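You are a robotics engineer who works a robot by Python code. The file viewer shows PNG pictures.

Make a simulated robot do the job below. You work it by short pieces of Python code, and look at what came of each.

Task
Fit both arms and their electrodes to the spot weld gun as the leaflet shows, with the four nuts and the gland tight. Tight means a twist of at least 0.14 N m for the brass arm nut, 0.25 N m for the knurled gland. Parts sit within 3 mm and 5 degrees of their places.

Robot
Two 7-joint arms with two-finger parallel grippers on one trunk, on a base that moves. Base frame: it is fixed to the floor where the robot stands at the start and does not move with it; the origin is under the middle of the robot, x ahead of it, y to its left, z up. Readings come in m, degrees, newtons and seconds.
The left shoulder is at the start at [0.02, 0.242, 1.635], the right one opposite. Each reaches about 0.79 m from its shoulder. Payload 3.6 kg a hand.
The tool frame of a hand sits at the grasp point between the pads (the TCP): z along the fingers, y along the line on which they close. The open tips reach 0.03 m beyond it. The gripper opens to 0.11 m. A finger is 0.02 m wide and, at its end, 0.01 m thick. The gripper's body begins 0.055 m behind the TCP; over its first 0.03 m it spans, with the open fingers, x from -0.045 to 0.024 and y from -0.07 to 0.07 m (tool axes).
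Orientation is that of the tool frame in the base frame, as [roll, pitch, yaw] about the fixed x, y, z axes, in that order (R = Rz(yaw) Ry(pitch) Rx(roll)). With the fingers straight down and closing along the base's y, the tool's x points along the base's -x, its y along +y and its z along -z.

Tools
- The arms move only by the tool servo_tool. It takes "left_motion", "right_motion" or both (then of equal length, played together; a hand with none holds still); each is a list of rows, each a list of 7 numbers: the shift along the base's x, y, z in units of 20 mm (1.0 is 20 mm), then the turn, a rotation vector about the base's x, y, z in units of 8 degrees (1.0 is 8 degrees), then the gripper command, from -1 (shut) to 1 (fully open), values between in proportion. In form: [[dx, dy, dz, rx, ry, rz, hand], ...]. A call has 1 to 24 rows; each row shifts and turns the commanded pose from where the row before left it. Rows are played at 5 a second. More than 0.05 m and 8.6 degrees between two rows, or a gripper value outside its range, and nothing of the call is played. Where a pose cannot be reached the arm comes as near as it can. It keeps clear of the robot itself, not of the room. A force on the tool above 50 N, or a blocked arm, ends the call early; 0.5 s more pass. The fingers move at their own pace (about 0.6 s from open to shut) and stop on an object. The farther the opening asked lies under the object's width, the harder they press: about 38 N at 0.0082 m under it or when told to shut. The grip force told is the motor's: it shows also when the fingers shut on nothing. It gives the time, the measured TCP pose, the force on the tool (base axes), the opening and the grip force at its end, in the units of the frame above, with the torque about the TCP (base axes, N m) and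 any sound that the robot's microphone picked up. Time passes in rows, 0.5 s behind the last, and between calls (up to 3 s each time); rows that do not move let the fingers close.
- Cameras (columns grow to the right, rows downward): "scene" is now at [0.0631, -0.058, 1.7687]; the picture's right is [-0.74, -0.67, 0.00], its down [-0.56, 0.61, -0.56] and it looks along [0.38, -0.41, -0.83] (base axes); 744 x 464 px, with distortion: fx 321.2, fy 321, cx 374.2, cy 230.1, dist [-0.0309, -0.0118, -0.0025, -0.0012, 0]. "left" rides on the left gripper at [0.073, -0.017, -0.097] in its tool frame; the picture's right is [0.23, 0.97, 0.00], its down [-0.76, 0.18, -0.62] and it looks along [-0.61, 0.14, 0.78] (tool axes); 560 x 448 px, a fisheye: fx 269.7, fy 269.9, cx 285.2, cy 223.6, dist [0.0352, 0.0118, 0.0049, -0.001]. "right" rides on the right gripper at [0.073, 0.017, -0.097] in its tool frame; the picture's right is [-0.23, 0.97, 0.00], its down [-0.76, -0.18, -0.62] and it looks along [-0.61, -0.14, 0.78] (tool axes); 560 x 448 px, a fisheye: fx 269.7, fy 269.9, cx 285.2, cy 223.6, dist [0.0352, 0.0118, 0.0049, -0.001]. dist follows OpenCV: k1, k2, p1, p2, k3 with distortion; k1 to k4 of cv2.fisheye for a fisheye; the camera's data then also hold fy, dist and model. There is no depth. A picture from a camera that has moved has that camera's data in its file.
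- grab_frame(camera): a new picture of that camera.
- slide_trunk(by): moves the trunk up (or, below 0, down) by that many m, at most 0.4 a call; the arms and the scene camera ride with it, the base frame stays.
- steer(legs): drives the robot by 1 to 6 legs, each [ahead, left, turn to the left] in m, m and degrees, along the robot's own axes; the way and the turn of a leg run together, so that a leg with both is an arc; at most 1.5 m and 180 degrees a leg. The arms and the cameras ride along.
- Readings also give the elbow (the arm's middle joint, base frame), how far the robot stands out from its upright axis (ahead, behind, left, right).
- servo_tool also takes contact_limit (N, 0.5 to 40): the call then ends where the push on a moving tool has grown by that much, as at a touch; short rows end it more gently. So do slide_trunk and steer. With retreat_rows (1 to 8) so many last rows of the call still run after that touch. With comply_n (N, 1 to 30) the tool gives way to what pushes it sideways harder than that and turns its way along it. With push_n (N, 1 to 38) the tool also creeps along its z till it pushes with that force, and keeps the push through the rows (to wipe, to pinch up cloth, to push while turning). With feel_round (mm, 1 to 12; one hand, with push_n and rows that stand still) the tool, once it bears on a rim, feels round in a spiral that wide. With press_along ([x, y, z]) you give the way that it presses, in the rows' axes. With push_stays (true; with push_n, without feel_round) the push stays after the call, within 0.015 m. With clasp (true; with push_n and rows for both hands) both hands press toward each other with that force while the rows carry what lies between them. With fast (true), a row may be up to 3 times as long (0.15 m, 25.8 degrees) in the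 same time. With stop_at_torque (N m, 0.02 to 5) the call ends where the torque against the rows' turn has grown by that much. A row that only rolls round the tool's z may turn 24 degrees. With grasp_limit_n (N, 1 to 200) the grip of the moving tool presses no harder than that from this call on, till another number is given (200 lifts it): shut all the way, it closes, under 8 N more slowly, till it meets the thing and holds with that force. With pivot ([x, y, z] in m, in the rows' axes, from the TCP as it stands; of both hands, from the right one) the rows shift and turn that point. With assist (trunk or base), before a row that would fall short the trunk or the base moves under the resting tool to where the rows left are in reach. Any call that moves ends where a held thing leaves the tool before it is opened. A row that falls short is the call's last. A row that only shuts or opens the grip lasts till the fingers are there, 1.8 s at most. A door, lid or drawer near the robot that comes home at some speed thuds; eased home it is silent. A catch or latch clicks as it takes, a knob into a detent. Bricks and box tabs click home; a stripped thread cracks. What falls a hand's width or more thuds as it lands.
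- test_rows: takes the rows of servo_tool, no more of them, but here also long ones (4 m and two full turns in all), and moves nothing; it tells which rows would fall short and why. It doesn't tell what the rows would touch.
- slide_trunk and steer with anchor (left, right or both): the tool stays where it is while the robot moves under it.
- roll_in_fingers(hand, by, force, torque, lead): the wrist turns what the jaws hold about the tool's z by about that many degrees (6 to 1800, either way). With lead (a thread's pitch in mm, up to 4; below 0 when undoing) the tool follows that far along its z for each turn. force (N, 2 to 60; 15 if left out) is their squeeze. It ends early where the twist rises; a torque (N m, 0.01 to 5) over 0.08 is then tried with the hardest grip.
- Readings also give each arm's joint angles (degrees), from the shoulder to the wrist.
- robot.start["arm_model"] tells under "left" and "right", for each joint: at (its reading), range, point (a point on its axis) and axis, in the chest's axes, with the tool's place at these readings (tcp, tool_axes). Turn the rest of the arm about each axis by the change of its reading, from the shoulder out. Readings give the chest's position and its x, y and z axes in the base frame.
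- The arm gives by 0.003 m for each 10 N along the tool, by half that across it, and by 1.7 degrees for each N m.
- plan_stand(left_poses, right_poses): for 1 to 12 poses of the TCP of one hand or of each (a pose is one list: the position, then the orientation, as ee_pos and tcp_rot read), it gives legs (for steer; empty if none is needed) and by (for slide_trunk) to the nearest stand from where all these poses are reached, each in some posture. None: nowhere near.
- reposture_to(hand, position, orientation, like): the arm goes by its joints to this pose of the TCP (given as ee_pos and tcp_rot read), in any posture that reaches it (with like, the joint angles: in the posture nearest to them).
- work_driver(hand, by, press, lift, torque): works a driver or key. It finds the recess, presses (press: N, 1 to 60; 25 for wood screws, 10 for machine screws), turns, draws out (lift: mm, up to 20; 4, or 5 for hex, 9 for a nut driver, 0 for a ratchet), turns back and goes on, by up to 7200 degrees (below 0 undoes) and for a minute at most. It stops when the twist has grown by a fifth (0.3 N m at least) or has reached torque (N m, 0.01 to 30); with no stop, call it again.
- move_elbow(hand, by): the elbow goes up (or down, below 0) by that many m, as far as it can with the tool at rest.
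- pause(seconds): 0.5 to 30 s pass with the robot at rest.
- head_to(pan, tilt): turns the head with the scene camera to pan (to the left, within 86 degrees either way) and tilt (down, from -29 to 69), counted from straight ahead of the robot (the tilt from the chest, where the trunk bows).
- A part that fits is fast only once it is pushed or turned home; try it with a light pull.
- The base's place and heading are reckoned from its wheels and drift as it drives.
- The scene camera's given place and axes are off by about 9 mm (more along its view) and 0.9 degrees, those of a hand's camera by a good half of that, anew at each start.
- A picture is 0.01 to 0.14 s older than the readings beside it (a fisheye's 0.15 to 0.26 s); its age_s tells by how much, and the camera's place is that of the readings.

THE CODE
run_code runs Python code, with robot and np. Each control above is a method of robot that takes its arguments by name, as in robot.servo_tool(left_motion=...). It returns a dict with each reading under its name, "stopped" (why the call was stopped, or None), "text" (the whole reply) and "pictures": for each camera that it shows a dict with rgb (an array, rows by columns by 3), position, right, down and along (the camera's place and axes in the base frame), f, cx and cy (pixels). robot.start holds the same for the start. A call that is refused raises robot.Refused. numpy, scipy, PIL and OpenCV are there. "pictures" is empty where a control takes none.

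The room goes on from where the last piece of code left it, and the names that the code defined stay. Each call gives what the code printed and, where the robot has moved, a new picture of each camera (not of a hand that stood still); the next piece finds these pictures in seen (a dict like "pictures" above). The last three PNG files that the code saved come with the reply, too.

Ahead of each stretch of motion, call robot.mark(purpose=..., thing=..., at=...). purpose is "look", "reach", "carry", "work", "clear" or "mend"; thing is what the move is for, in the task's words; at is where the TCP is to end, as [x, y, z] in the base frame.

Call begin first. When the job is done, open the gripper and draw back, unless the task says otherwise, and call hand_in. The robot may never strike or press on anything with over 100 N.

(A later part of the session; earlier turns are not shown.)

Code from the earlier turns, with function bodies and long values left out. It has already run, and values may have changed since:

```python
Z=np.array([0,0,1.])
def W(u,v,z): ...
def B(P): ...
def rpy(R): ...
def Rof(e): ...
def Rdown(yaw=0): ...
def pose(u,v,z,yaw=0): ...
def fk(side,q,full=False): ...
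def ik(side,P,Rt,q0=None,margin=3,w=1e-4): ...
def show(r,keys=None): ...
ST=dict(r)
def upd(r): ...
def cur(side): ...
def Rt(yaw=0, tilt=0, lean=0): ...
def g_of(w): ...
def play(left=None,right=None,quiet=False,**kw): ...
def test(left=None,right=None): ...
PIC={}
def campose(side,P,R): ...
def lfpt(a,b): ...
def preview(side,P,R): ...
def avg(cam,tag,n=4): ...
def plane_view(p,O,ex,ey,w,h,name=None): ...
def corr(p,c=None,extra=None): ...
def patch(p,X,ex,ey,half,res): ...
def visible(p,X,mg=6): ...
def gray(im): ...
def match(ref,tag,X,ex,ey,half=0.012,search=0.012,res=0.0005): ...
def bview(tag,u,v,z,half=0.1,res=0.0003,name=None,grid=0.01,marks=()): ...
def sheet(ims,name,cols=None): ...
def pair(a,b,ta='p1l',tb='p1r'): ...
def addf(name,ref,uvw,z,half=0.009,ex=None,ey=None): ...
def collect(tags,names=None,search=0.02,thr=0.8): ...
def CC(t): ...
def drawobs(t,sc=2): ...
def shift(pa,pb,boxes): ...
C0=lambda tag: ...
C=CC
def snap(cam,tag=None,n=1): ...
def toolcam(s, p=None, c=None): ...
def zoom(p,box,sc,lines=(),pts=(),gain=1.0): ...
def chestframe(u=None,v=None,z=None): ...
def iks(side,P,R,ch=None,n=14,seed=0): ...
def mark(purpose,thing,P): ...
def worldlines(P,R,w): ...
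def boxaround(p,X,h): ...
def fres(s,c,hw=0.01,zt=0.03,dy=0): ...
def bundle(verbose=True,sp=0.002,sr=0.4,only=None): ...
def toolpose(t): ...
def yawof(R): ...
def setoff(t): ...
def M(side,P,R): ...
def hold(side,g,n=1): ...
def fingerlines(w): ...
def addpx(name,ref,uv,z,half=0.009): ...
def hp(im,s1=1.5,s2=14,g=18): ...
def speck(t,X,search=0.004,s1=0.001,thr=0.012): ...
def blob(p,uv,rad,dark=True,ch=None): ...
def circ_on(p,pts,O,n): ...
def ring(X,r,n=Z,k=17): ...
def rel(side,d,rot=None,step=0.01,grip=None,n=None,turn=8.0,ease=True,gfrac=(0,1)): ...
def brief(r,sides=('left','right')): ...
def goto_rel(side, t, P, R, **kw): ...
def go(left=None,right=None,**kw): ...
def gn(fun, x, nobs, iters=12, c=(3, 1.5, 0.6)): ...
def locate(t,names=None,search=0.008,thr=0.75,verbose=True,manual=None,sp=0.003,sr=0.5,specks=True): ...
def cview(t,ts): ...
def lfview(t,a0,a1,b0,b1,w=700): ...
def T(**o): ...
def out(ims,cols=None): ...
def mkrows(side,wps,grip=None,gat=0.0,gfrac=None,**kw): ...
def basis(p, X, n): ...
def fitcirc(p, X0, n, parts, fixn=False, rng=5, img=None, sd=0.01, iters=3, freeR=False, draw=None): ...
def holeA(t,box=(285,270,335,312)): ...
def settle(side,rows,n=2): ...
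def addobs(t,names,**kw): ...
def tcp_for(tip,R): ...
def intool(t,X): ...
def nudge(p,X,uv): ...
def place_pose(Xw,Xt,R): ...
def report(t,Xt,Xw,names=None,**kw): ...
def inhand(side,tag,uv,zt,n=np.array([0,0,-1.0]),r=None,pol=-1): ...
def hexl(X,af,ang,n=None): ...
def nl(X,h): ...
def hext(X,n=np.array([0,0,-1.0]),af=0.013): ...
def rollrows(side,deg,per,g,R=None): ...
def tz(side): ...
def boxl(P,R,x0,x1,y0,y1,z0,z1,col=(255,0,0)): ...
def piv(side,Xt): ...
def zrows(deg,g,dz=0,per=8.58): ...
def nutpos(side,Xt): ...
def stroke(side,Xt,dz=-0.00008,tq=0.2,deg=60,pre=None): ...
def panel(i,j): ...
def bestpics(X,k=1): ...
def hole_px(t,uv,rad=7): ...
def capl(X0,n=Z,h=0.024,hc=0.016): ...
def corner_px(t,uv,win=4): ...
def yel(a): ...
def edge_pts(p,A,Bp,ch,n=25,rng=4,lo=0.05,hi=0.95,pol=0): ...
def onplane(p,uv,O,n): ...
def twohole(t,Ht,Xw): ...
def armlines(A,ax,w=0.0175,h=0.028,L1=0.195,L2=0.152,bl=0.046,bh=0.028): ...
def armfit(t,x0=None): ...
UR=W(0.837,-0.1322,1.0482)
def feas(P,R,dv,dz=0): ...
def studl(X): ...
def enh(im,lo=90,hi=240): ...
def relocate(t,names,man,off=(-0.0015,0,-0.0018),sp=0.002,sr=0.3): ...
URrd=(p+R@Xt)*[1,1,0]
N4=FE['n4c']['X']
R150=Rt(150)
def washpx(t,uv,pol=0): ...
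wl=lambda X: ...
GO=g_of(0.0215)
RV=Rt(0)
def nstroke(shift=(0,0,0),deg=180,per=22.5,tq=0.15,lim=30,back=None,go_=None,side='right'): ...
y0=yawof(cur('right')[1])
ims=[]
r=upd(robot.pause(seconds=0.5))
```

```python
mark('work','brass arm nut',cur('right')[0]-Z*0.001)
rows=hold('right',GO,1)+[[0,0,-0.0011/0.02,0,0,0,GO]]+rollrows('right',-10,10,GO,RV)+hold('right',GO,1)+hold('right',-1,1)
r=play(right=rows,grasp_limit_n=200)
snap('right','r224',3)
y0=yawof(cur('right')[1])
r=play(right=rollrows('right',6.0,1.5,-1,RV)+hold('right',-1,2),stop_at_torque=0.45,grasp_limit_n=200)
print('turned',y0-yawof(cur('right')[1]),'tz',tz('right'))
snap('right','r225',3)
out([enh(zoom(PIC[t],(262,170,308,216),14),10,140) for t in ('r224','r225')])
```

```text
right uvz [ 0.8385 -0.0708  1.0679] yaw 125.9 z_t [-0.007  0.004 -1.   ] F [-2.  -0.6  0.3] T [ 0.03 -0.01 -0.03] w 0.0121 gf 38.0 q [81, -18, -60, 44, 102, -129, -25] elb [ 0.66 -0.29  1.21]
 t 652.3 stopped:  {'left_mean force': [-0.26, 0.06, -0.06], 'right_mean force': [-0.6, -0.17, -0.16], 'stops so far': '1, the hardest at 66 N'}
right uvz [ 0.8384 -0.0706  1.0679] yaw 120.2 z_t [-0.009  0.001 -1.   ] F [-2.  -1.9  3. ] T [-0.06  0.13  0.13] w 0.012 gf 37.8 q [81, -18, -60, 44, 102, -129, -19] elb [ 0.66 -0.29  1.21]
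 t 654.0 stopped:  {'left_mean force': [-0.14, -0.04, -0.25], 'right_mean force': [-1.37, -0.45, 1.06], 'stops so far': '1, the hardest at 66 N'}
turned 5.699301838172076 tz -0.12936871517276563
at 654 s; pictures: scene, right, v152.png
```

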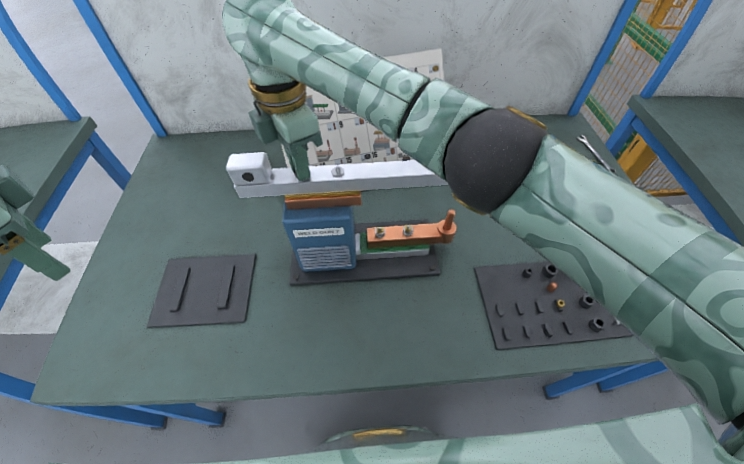

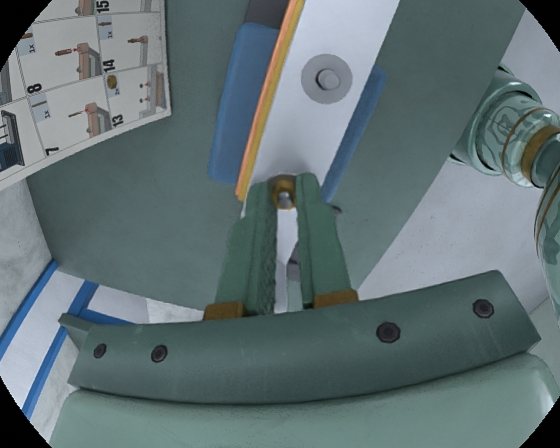

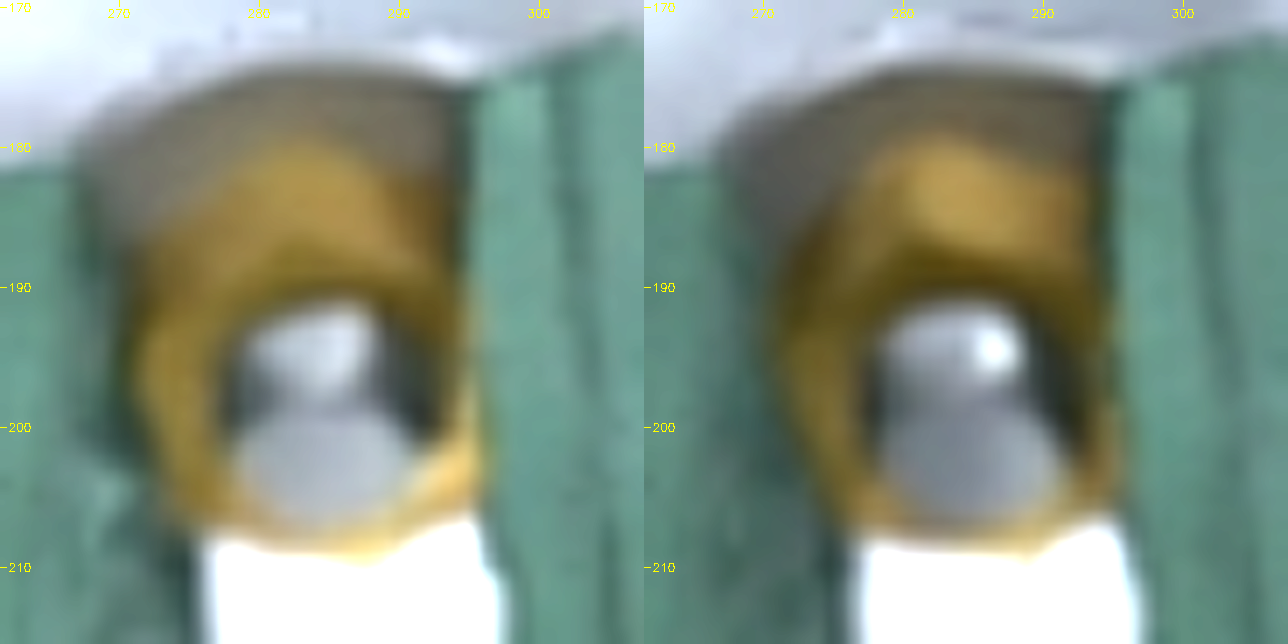

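```python
for i in range(3):
    r=play(right=rollrows('right',5.0,1.7,-1,RV),stop_at_torque=0.4,grasp_limit_n=200,quiet=True)
    print('yaw',round(yawof(cur('right')[1]),1),'tz',round(tz('right'),3),ST['right_grip_width'],ST['right_gripper_force'],B(ST['right_force']).round(1),r['stopped'])
    if tz('right')<-0.27 or r['stopped']: break
snap('right','r226',3)
out([enh(zoom(PIC[t],(262,170,308,216),14),10,140) for t in ('r224','r226')])
```

```text
yaw 115.8 tz -0.32 0.0125 37.8 [-1.4  0.9  1.8] None
at 655 s; pictures: scene, right, v153.png
```

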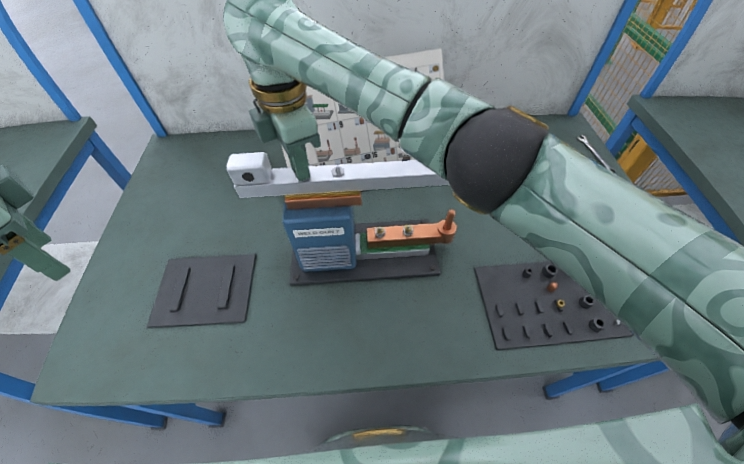

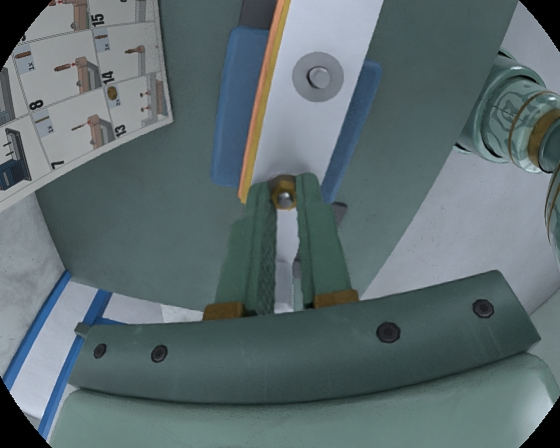

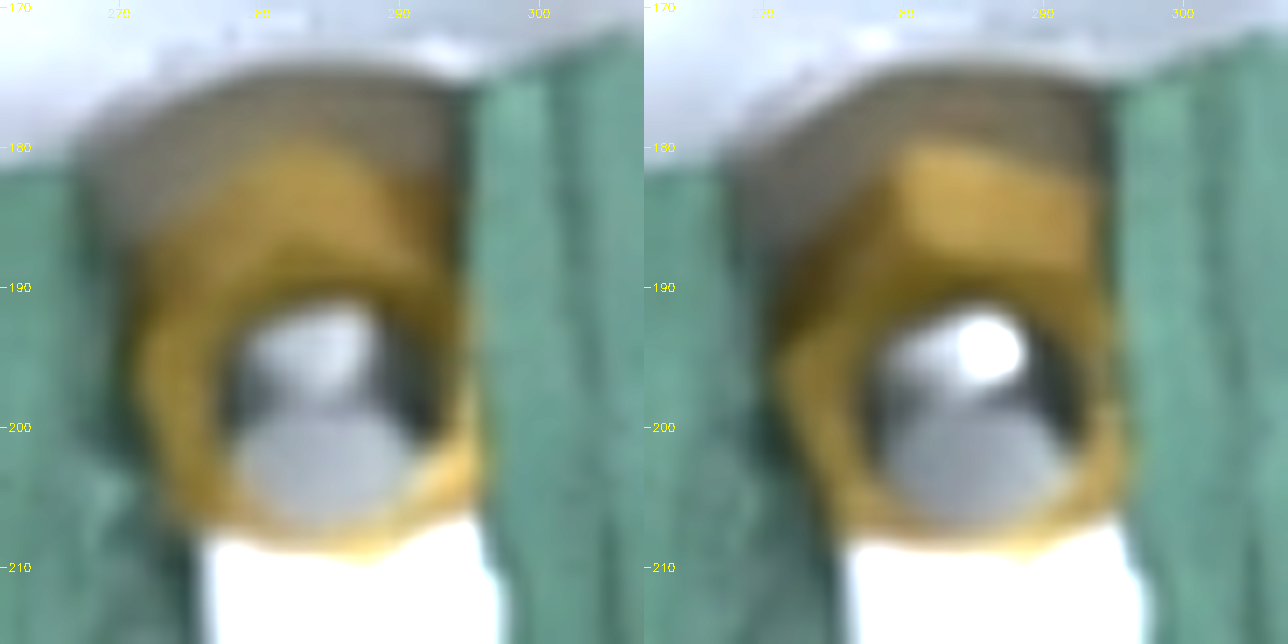

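```python
p,R=cur('right')
mark('clear','brass arm nut',p+W(0,0,0.04))
r=play(right=hold('right',g_of(0.029),1),quiet=True)
r=go(right=rel('right',(0,0,0.034),step=0.016))
snap('right','r227')
Ph=W(0.6692,-0.5568,0.853)
mark('reach','brass arm nut',Ph)
rows=mkrows('right',[(W(0.76,-0.26,1.105),Rt(70)),(W(0.675,-0.50,0.97),Rt(12)),(Ph,Rt(0))],step=0.036)
r=go(right=settle('right',rows))
snap('right','r228',2); t='r228'
out([zoom(PIC['r227'],(240,120,340,220),8),zoom(PIC[t],(235,120,335,220),8)])
```

```text
right uvz [ 0.8391 -0.0716  1.1004] yaw 114.8 z_t [-0.007  0.006 -1.   ] F [0.  0.2 0.2] T [0.04 0.01 0.  ] w 0.0293 gf 0.1 q [85, -18, -59, 44, 107, -133, -10] elb [ 0.66 -0.29  1.23]
 t 657.1 stopped:  {'stops so far': '1, the hardest at 66 N'}
right uvz [ 0.667  -0.558   0.8517] yaw 0.3 z_t [ 0. -0. -1.] F [ 0.5 -0.5  0.2] T [-0.02  0.02  0.01] w 0.0293 gf 0.1 q [44, 73, -73, 108, 86, -76, 60] elb [ 0.45 -0.7   1.18]
 t 661.4 stopped:  {'left_mean force': [-0.38, 0.38, 0.71], 'right_mean force': [0.39, -0.01, -0.43], 'stops so far': '1, the hardest at 66 N'}
at 661 s; pictures: scene, right, v154.png
```

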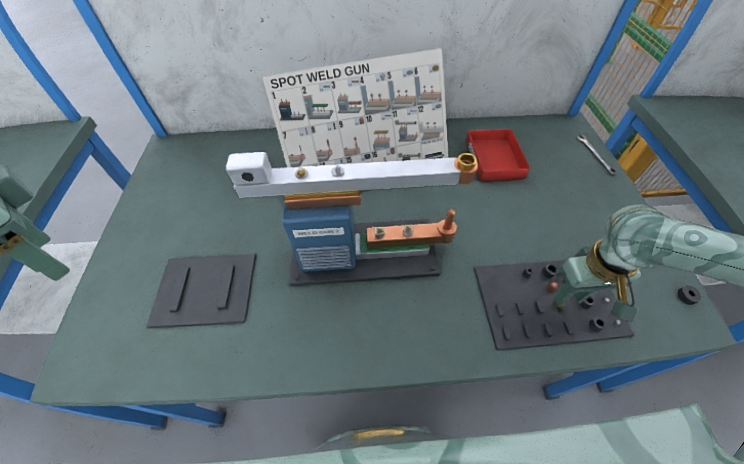

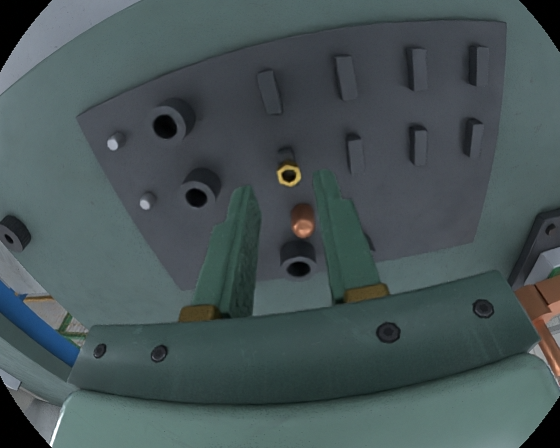

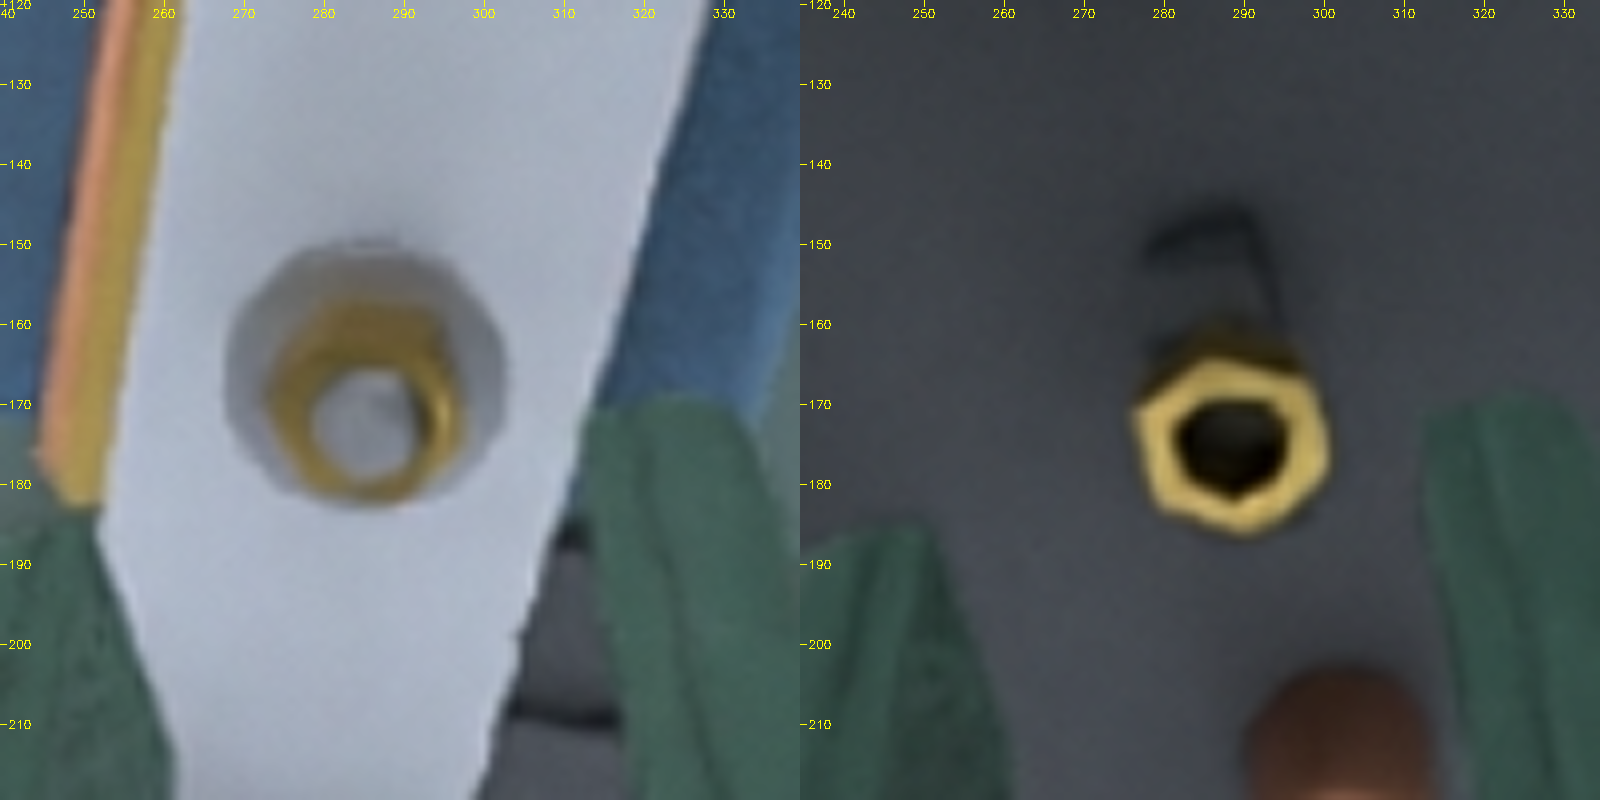

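```python
man={'n4c':hole_px(t,(288.5,175),5)}
P,R=relocate(t,[],man,off=(-0.0002,-0.0005,-0.0009),sp=0.001,sr=0.2)
Pg=place_pose(N4,np.array([-0.0003,0,0.0216]),Rt(0)); mark('reach','brass arm nut',Pg)
r=go(right=settle('right',goto_rel('right',t,Pg,Rt(0),step=0.009)),contact_limit=4)
snap('right','r229',2); t='r229'
c=hole_px(t,(285,199),6); Xt=inhand('right',t,c,0.022); print(c,Xt*1e3)
if np.abs(Xt[:2]).max()<0.0016 and not r['stopped']:
    r=play(right=hold('right',-1,1),grasp_limit_n=30)
    if 0.011<ST['right_grip_width']<0.0145:
        mark('carry','brass arm nut',URrd+Z*1.072)
        r=go(right=rel('right',(0,0,0.02),n=3),contact_limit=8)
    snap('right','r230',2); t='r230'
tc=toolcam('right',PIC[t]); Xt[1]=-0.0001
out([zoom(tc,(250,165,320,230),12,lines=[hext(Xt),ring(Xt,0.004,Z,25)])])
```

```text
r228 1 {'n4c': 0.2}
off right [ 0.3  0.4 -1.8] [-0.01  0.28  0.1 ]
tool [ 0.6673 -0.5576  0.8499] reading [ 0.667  -0.558   0.8517]
right uvz [ 0.6701 -0.5542  0.8271] yaw -0.1 z_t [-0.002 -0.002 -1.   ] F [-0.5  0.6  0.7] T [-0.01 -0.05 -0.03] w 0.0293 gf 0.1 q [42, 70, -74, 104, 83, -73, 60] elb [ 0.46 -0.69  1.16]
 t 663.1 stopped:  {'left_mean force': [-0.23, 0.21, -0.56], 'right_mean force': [-0.1, 0.23, -0.44], 'stops so far': '1, the hardest at 66 N'}
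[283.539  197.3494] [ 1.0289 -0.7327 22.    ]
right uvz [ 0.6698 -0.5544  0.8275] yaw -0.2 z_t [-0.003 -0.002 -1.   ] F [ 0.5 -0.4  1.3] T [ 0.04 -0.01  0.02] w 0.0126 gf 28.6 q [42, 70, -74, 104, 83, -74, 60] elb [ 0.46 -0.69  1.16]
 t 664.1 stopped:  {'left_mean force': [-0.18, 0.1, 0.36], 'right_mean force': [-0.2, 0.14, 0.37], 'stops so far': '1, the hardest at 66 N'}
right uvz [ 0.6702 -0.5546  0.8474] yaw -0.2 z_t [-0.003 -0.002 -1.   ] F [ 0.4 -0.1  0.1] T [ 0.    0.   -0.01] w 0.0126 gf 29.6 q [43, 72, -73, 107, 86, -76, 61] elb [ 0.46 -0.7   1.17]
 t 665.3 stopped:  {'stops so far': '1, the hardest at 66 N'}
at 665 s; pictures: scene, right, v155.png
```

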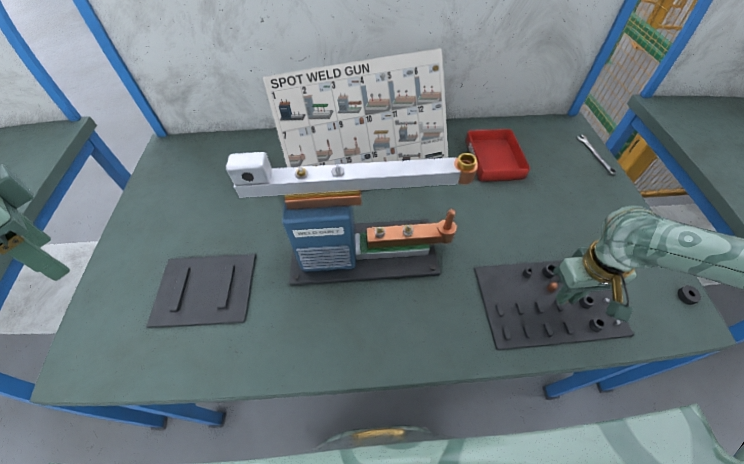

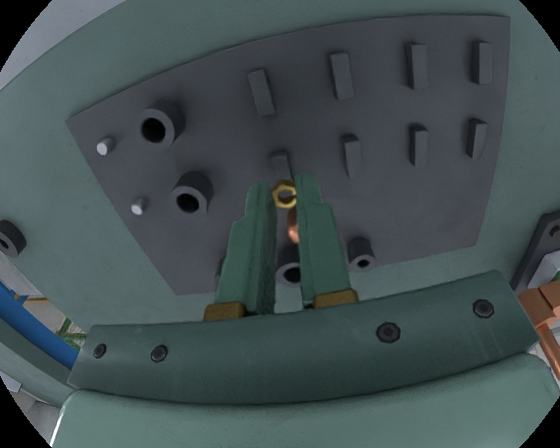

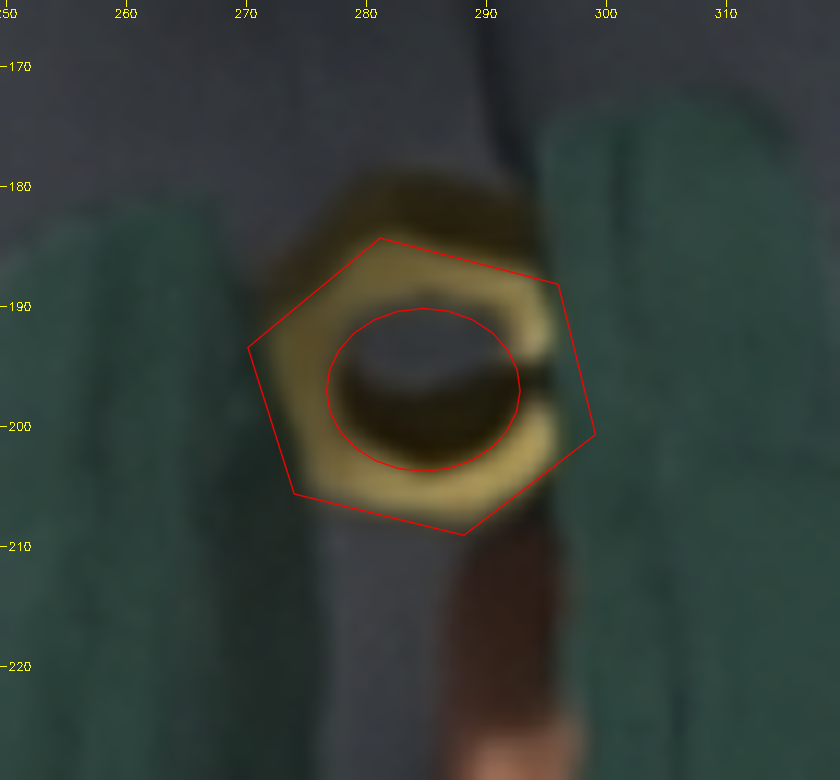

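```python
Xt=inhand('right',t,(284.8,196.3),0.0237); print(Xt*1e3)
Ph=(URrd-R150@Xt)*[1,1,0]+Z*1.101
rows=mkrows('right',[(W(0.68,-0.50,0.96),Rt(25)),(W(0.75,-0.31,1.10),Rt(90)),(Ph+W(-0.012,-0.025,0.012),Rt(140)),(Ph,R150)],step=0.036)
r=go(right=settle('right',rows))
snap('right','r231',2); t='r231'
out([zoom(PIC[t],(180,120,340,250),7)])
```

```text
[ 0.4278 -0.229  23.7   ]
right uvz [ 0.8384 -0.1312  1.101 ] yaw 149.7 z_t [-0.001 -0.002 -1.   ] F [ 0.3  0.4 -0.5] T [-0.02 -0.05  0.01] w 0.0126 gf 29.8 q [81, -5, -60, 62, 117, -142, -35] elb [ 0.67 -0.35  1.21]
 t 670.1 stopped:  {'left_mean force': [-0.08, 0.2, 0.1], 'right_mean force': [0.66, 0.46, -0.19], 'stops so far': '1, the hardest at 66 N'}
at 670 s; pictures: scene, right, v156.png
```

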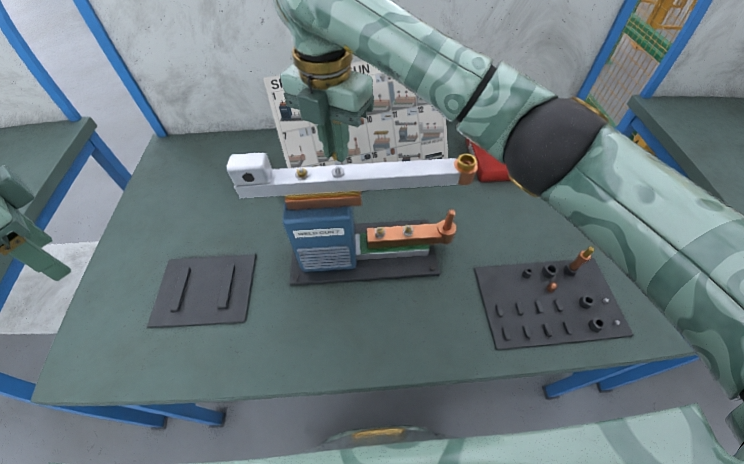

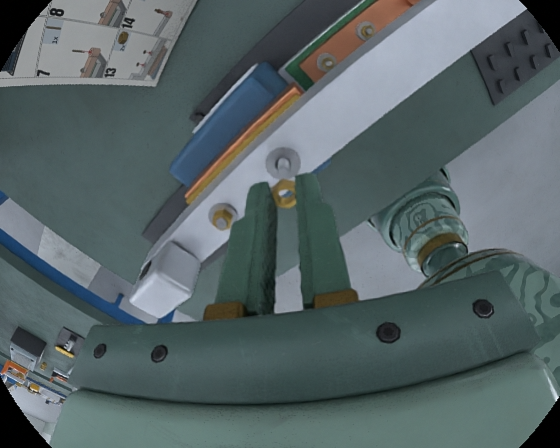

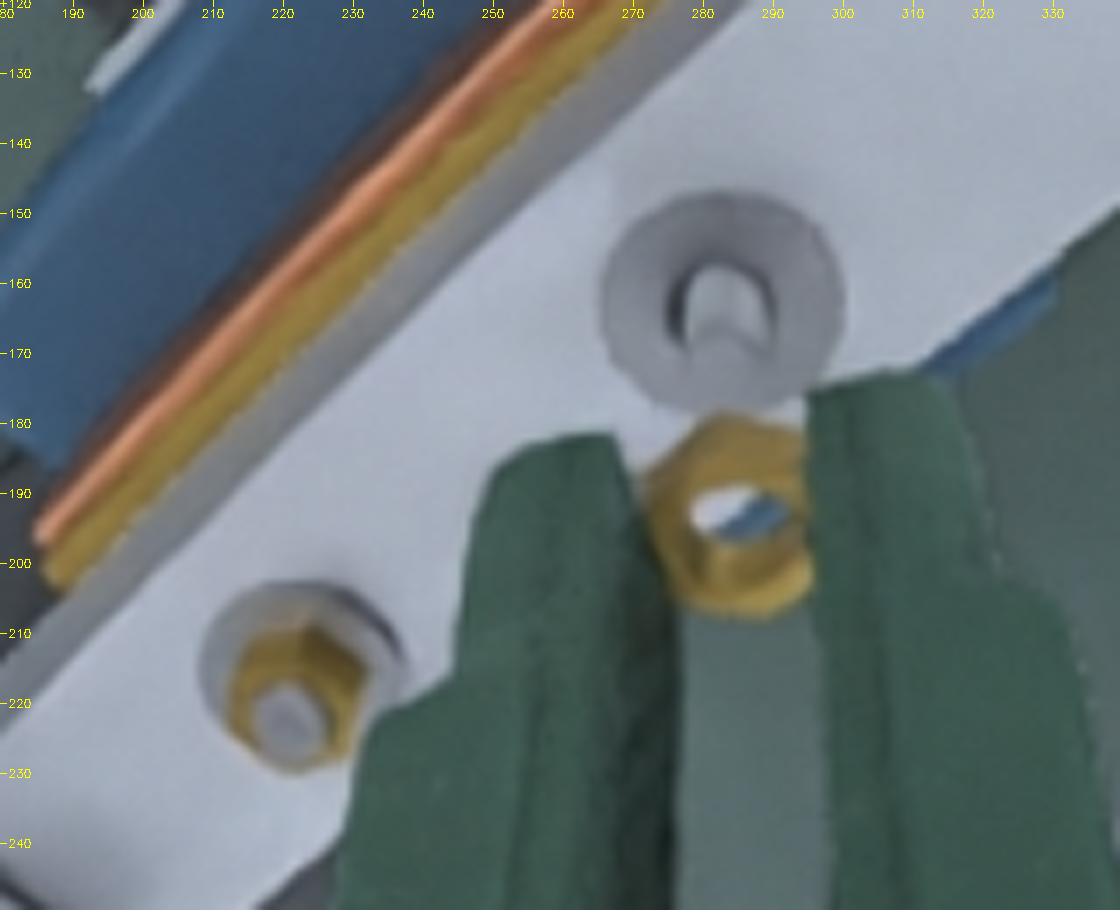

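```python
man={'wR':washpx(t,(283,162.5),-1),'uLt':(220.9,223.8)}; print(man)
P,R=relocate(t,[],man,off=(-0.0023,-0.0008,-0.0013),sp=0.0012,sr=0.2); e=B(P+R@Xt)-B(UR); print(e*1e3)
im=zoom(C(t),(260,140,306,186),16,lines=studl(UR)[:2]+wl(UR))
if np.linalg.norm(e[:2])<0.003:
    Pt=place_pose(UR+0.0092*Z,Xt,R150)
    rows=goto_rel('right',t,Pt,R150,step=0.005,ease=False)+[[0,0,-0.0015/0.02,0,0,0,-1.0]]*8
    r=go(right=rows,contact_limit=3)
    snap('right','r232',2)
    out([im,zoom(PIC['r232'],(255,168,315,220),14)])
```

```text
r 11.3 0.75
{'wR': array([282.6301, 163.4072]), 'uLt': (220.9, 223.8)}
r231 2 {'wR': 0.1, 'uLt': 3.2}
off right [-2.7 -2.3 -1.8] [ 0.11 -0.21 -0.19]
tool [ 0.8357 -0.1335  1.0992] reading [ 0.8384 -0.1312  1.101 ]
[-0.7317 -1.2794 27.3299]
right uvz [ 0.8392 -0.1313  1.0749] yaw 150.3 z_t [-0.01  -0.003 -1.   ] F [-2.  -0.9  2.1] T [-0.04  0.08  0.03] w 0.0126 gf 29.8 q [78, -6, -59, 61, 112, -139, -40] elb [ 0.67 -0.35  1.19]
 t 672.8 stopped: stopped in row 11 (right hand): the force on the tool changed by as much as was asked; the {'stops so far': '1, the hardest at 66 N'}
at 673 s; pictures: scene, right, v157.png
```

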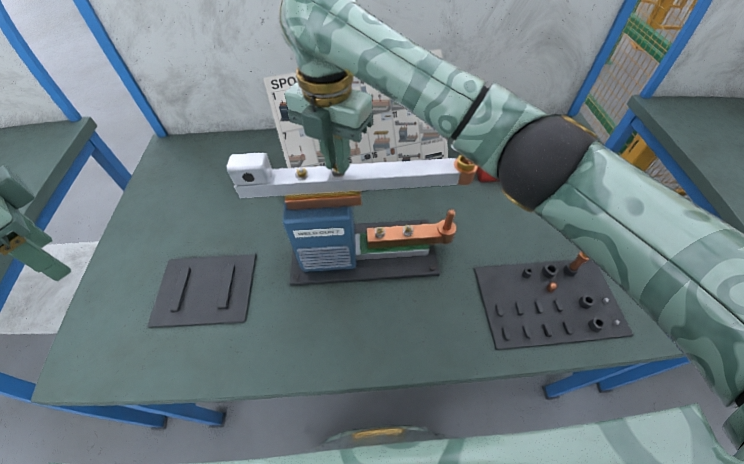

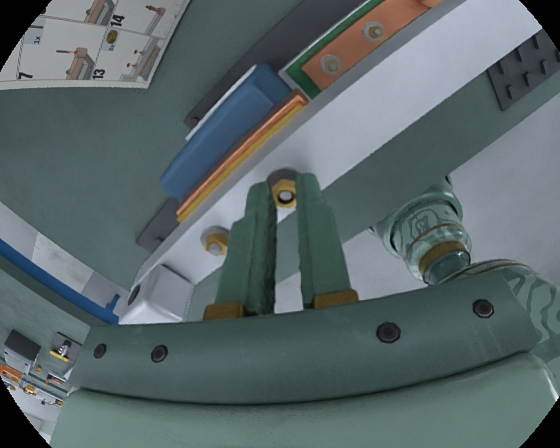

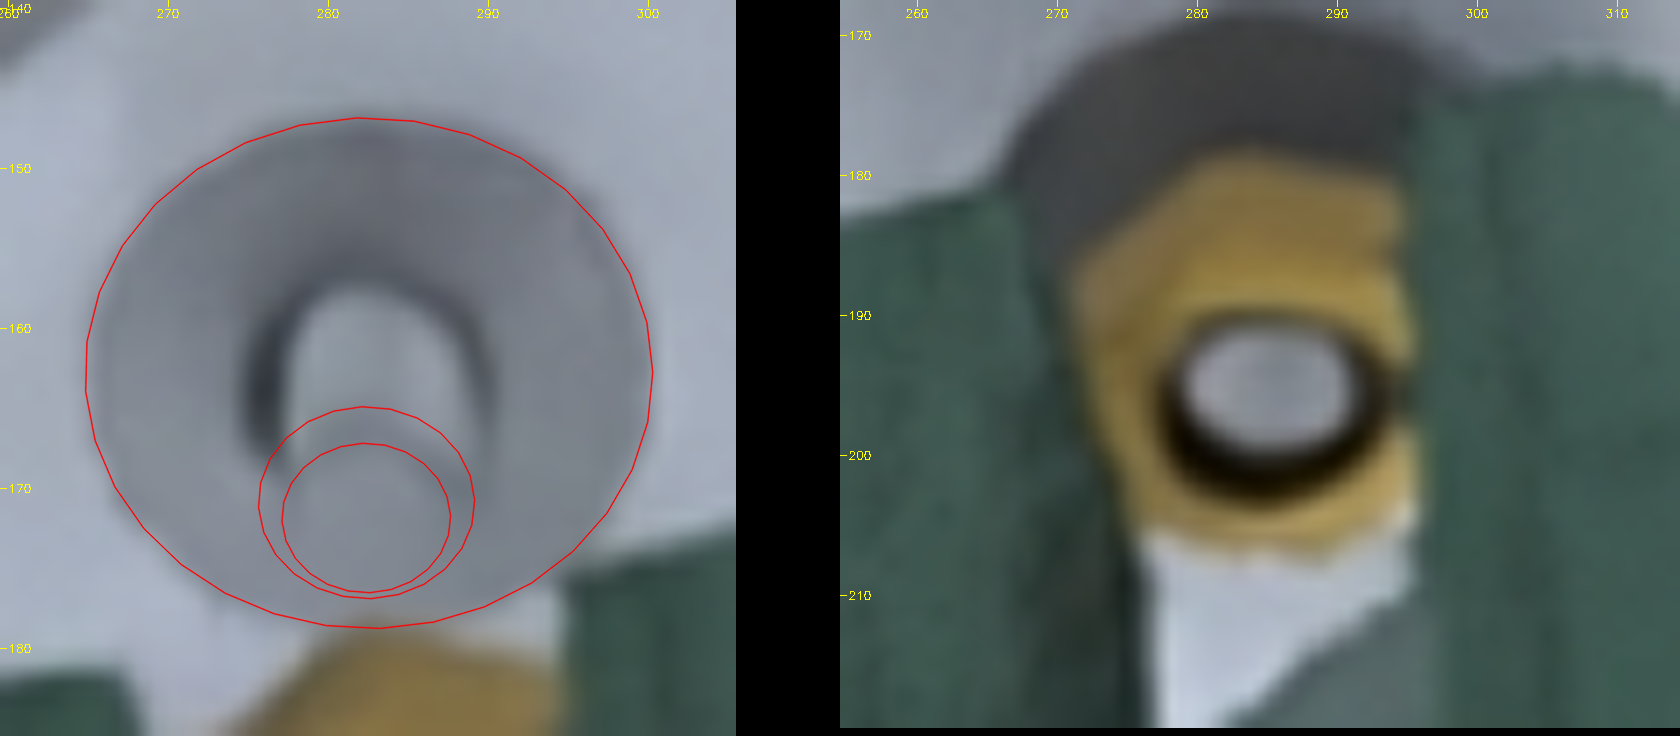

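```python
p,R=cur('right'); mark('work','brass arm nut',p-Z*0.0073)
r=play(right=rollrows('right',180,15,-1,RV),stop_at_torque=0.15,grasp_limit_n=30); tot=180
snap('right','r233',2)
if not r['stopped']:
    R=cur('right')[1]
    r=nstroke(shift=R@np.array([0.0004,0,0])+W(0,0,-0.0027)); tot+=180
    for i in range(2):
        if r['stopped']: break
        r=nstroke(shift=W(0,0,-0.000625)); tot+=180
snap('right','r234',2)
out([zoom(PIC[t],(255,168,315,220),14) for t in ('r233','r234')])
```

```text
right uvz [ 0.8384 -0.1309  1.0744] yaw -29.2 z_t [ 0.003 -0.006 -1.   ] F [-3.3 -4.3 -1.2] T [-0.09  0.06  0.  ] w 0.0126 gf 29.3 q [93, -1, -87, 62, 123, -112, 129] elb [ 0.68 -0.37  1.26]
 t 675.7 stopped:  {'stops so far': '1, the hardest at 66 N'}
681.6 [ 0.8383 -0.1305  1.0722] yaw -30.1 [ 0.002 -0.003] [ 0.5 -2.5 -0.4] tz 0.010 0.0127 [93, -1, -89, 62, 123, -110, 129]  
687.0 [ 0.838  -0.1303  1.0717] yaw -29.9 [ 0.008 -0.004] [-1.1 -2.9 -0.5] tz -0.030 0.0127 [93, -1, -88, 63, 123, -111, 129]  
692.1 [ 0.8405 -0.1315  1.0708] yaw -29.9 [ 0.007 -0.006] [ 1.1 -4.2 -0.1] tz 0.020 0.0127 [93, -1, -89, 62, 123, -110, 129]
at 692 s; pictures: scene, right, v158.png
```

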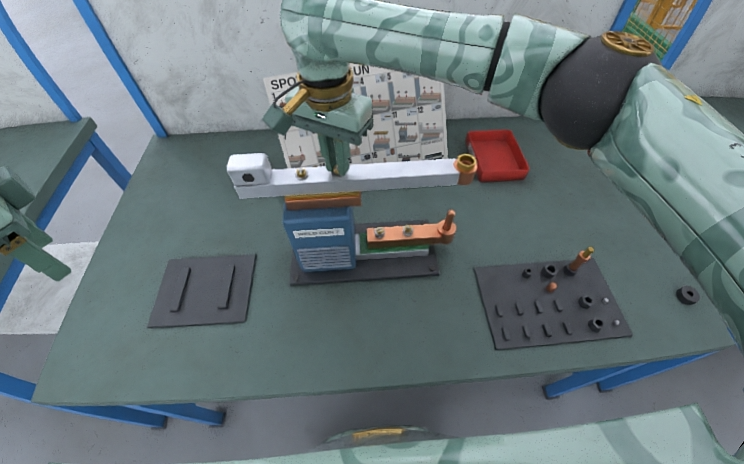

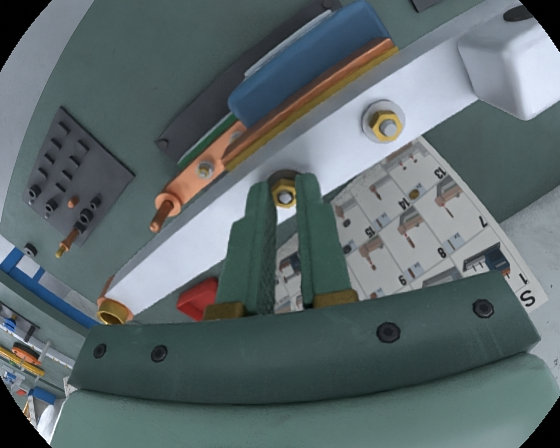

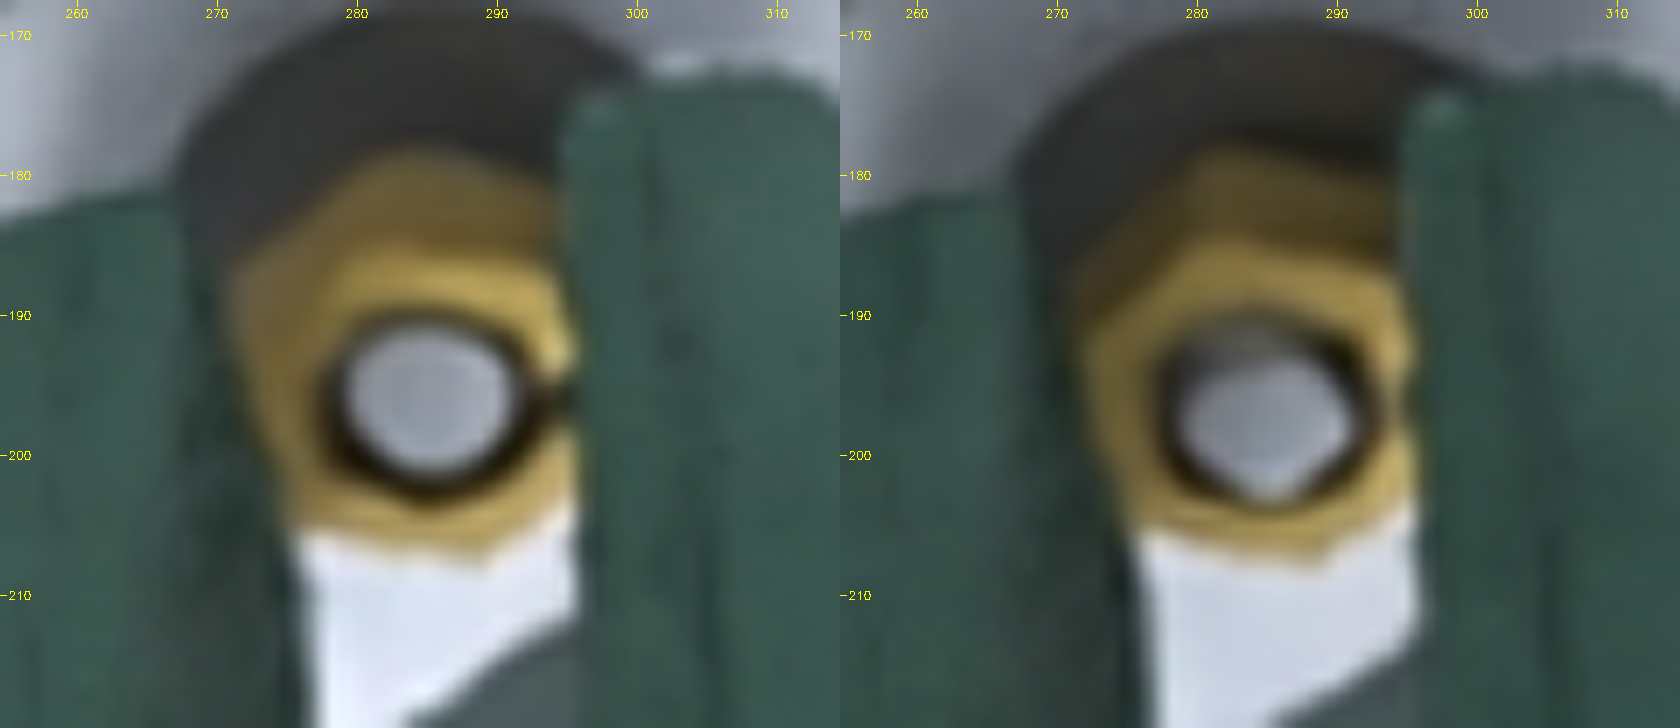

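```python
for i in range(3):
    r=nstroke(shift=W(0,-0.0007 if i==0 else 0,-0.0007)); tot+=180
    if r['stopped']: break
if not r['stopped']:
    for i in range(3):
        z=B(cur('right')[0])[2]
        r=nstroke(shift=W(0,0,-np.clip(z-1.0675,0,0.0008)),per=9,tq=0.15,lim=200); tot+=180
        if r['stopped'] or abs(tz('right'))>0.1: break
print(tot)
snap('right','r235',2)
out([enh(zoom(PIC['r235'],(255,168,315,220),14),10,180)])
```

```text
697.0 [ 0.8399 -0.1312  1.0703] yaw -29.9 [0.002 0.001] [-1.1 -0.2  1.8] tz 0.010 0.0126 [92, 0, -88, 62, 123, -111, 129]  
702.5 [ 0.8385 -0.1317  1.0699] yaw -29.8 [ 0.004 -0.004] [-0.8 -0.6 -0.2] tz -0.040 0.0127 [93, -1, -88, 63, 123, -110, 129]  
707.7 [ 0.8384 -0.1318  1.0696] yaw -29.8 [0.007 0.002] [-3.4  0.3 -0.3] tz -0.020 0.0127 [92, 0, -87, 63, 122, -111, 129]  
715.5 [ 0.8386 -0.1308  1.0693] yaw -29.7 [ 0.007 -0.002] [-2.9 -0.5 -0.1] tz -0.090 0.0125 [92, 0, -88, 63, 122, -110, 129]  
719.9 [ 0.839  -0.1307  1.0687] yaw 136.1 [-0.01   0.002] [-1.3 -0.3  1.2] tz 0.099 0.0126 [79, -4, -64, 61, 112, -133, -29] stopped in row 3 (right hand): the torque grew by the amount asked; the commande 
1620
at 720 s; pictures: scene, right, v159.png
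```

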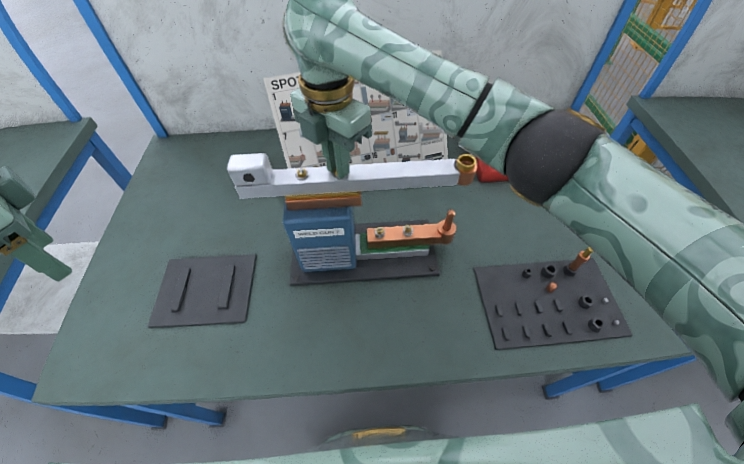

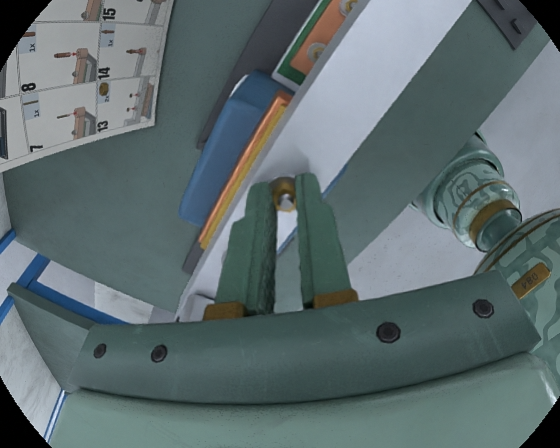

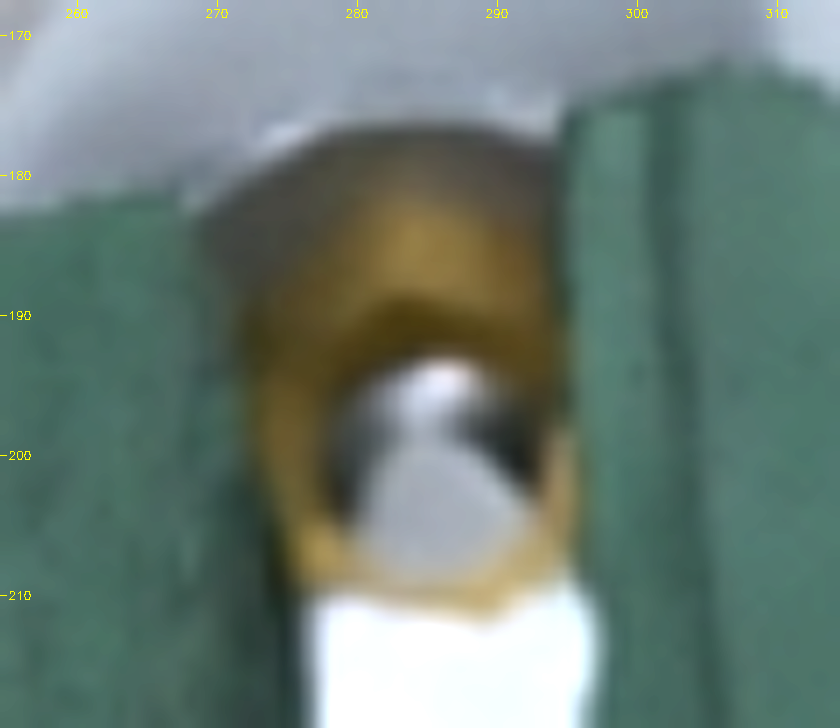

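```python
for i in range(5):
    r=play(right=rollrows('right',8.0 if i==0 else 4.5,2.0 if i==0 else 1.5,-1,RV),stop_at_torque=0.5,grasp_limit_n=200,quiet=True)
    print('yaw',round(yawof(cur('right')[1]),1),'tz',round(tz('right'),3),ST['right_grip_width'],ST['right_gripper_force'],B(ST['right_force']).round(1),r['stopped'])
    if tz('right')<-0.26 or r['stopped']: break
snap('right','r236',3)
out([enh(zoom(PIC[t],(262,170,308,216),14),10,160) for t in ('r235','r236')])
```

```text
yaw 129.3 tz -0.26 0.0126 37.6 [-1.9 -0.7  0.6] None
at 721 s; pictures: scene, right, v160.png
```

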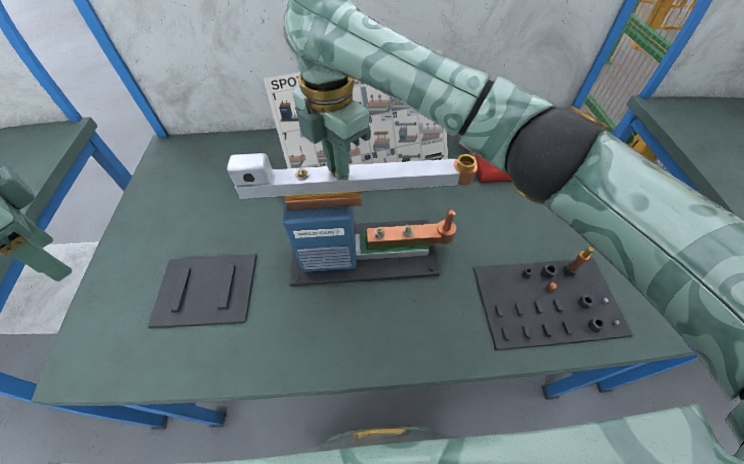

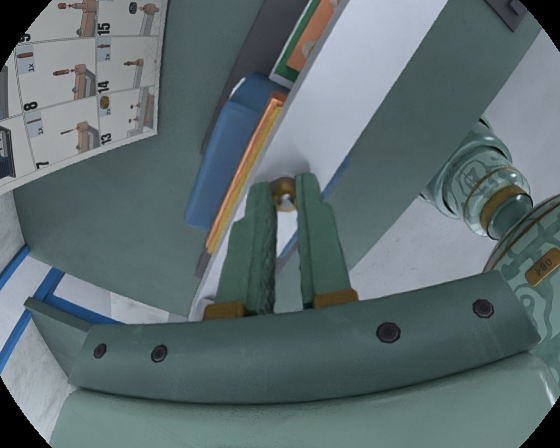

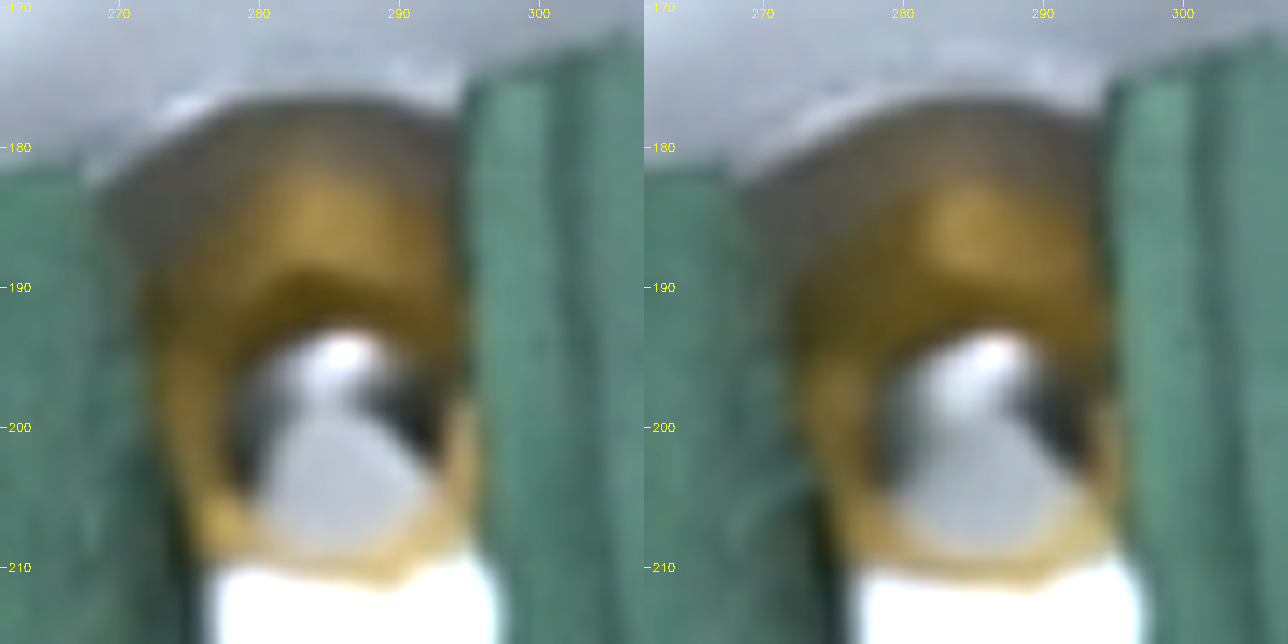

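```python
p,R=cur('right')
mark('clear','brass arm nut',p+W(0,0,0.04))
r=play(right=hold('right',g_of(0.029),1),quiet=True)
r=go(right=rel('right',(0,0,0.034),step=0.016))
snap('right','r237')
Ph=W(0.7444+0.0015,-0.6157+0.0005,0.925)
mark('reach','upper electrode shank',Ph)
rows=mkrows('right',[(W(0.80,-0.30,1.11),Rt(80)),(W(0.75,-0.56,1.02),Rt(15)),(Ph,Rt(0))],step=0.036)
r=go(right=settle('right',rows))
snap('right','r238',2); t='r238'
out([zoom(PIC['r237'],(190,130,330,250),7),zoom(PIC[t],(230,90,340,210),7)])
```

```text
right uvz [ 0.8405 -0.1313  1.1013] yaw 128.8 z_t [-0.011 -0.    -1.   ] F [-0.5 -0.5 -0.8] T [ 0.01 -0.02  0.01] w 0.029 gf 0.1 q [84, -4, -66, 61, 118, -135, -19] elb [ 0.68 -0.36  1.22]
 t 722.9 stopped:  {'stops so far': '1, the hardest at 66 N'}
right uvz [ 0.7434 -0.6164  0.9255] yaw -0.1 z_t [ 0.003 -0.003 -1.   ] F [ 0.3 -0.2  0.1] T [0.01 0.   0.  ] w 0.029 gf 0.0 q [61, 72, -76, 94, 103, -86, 48] elb [ 0.48 -0.69  1.21]
 t 727.5 stopped:  {'left_mean force': [0.05, 0.31, 0.02], 'right_mean force': [0.69, -0.16, 0.14], 'stops so far': '1, the hardest at 66 N'}
at 727 s; pictures: scene, right, v161.png
```

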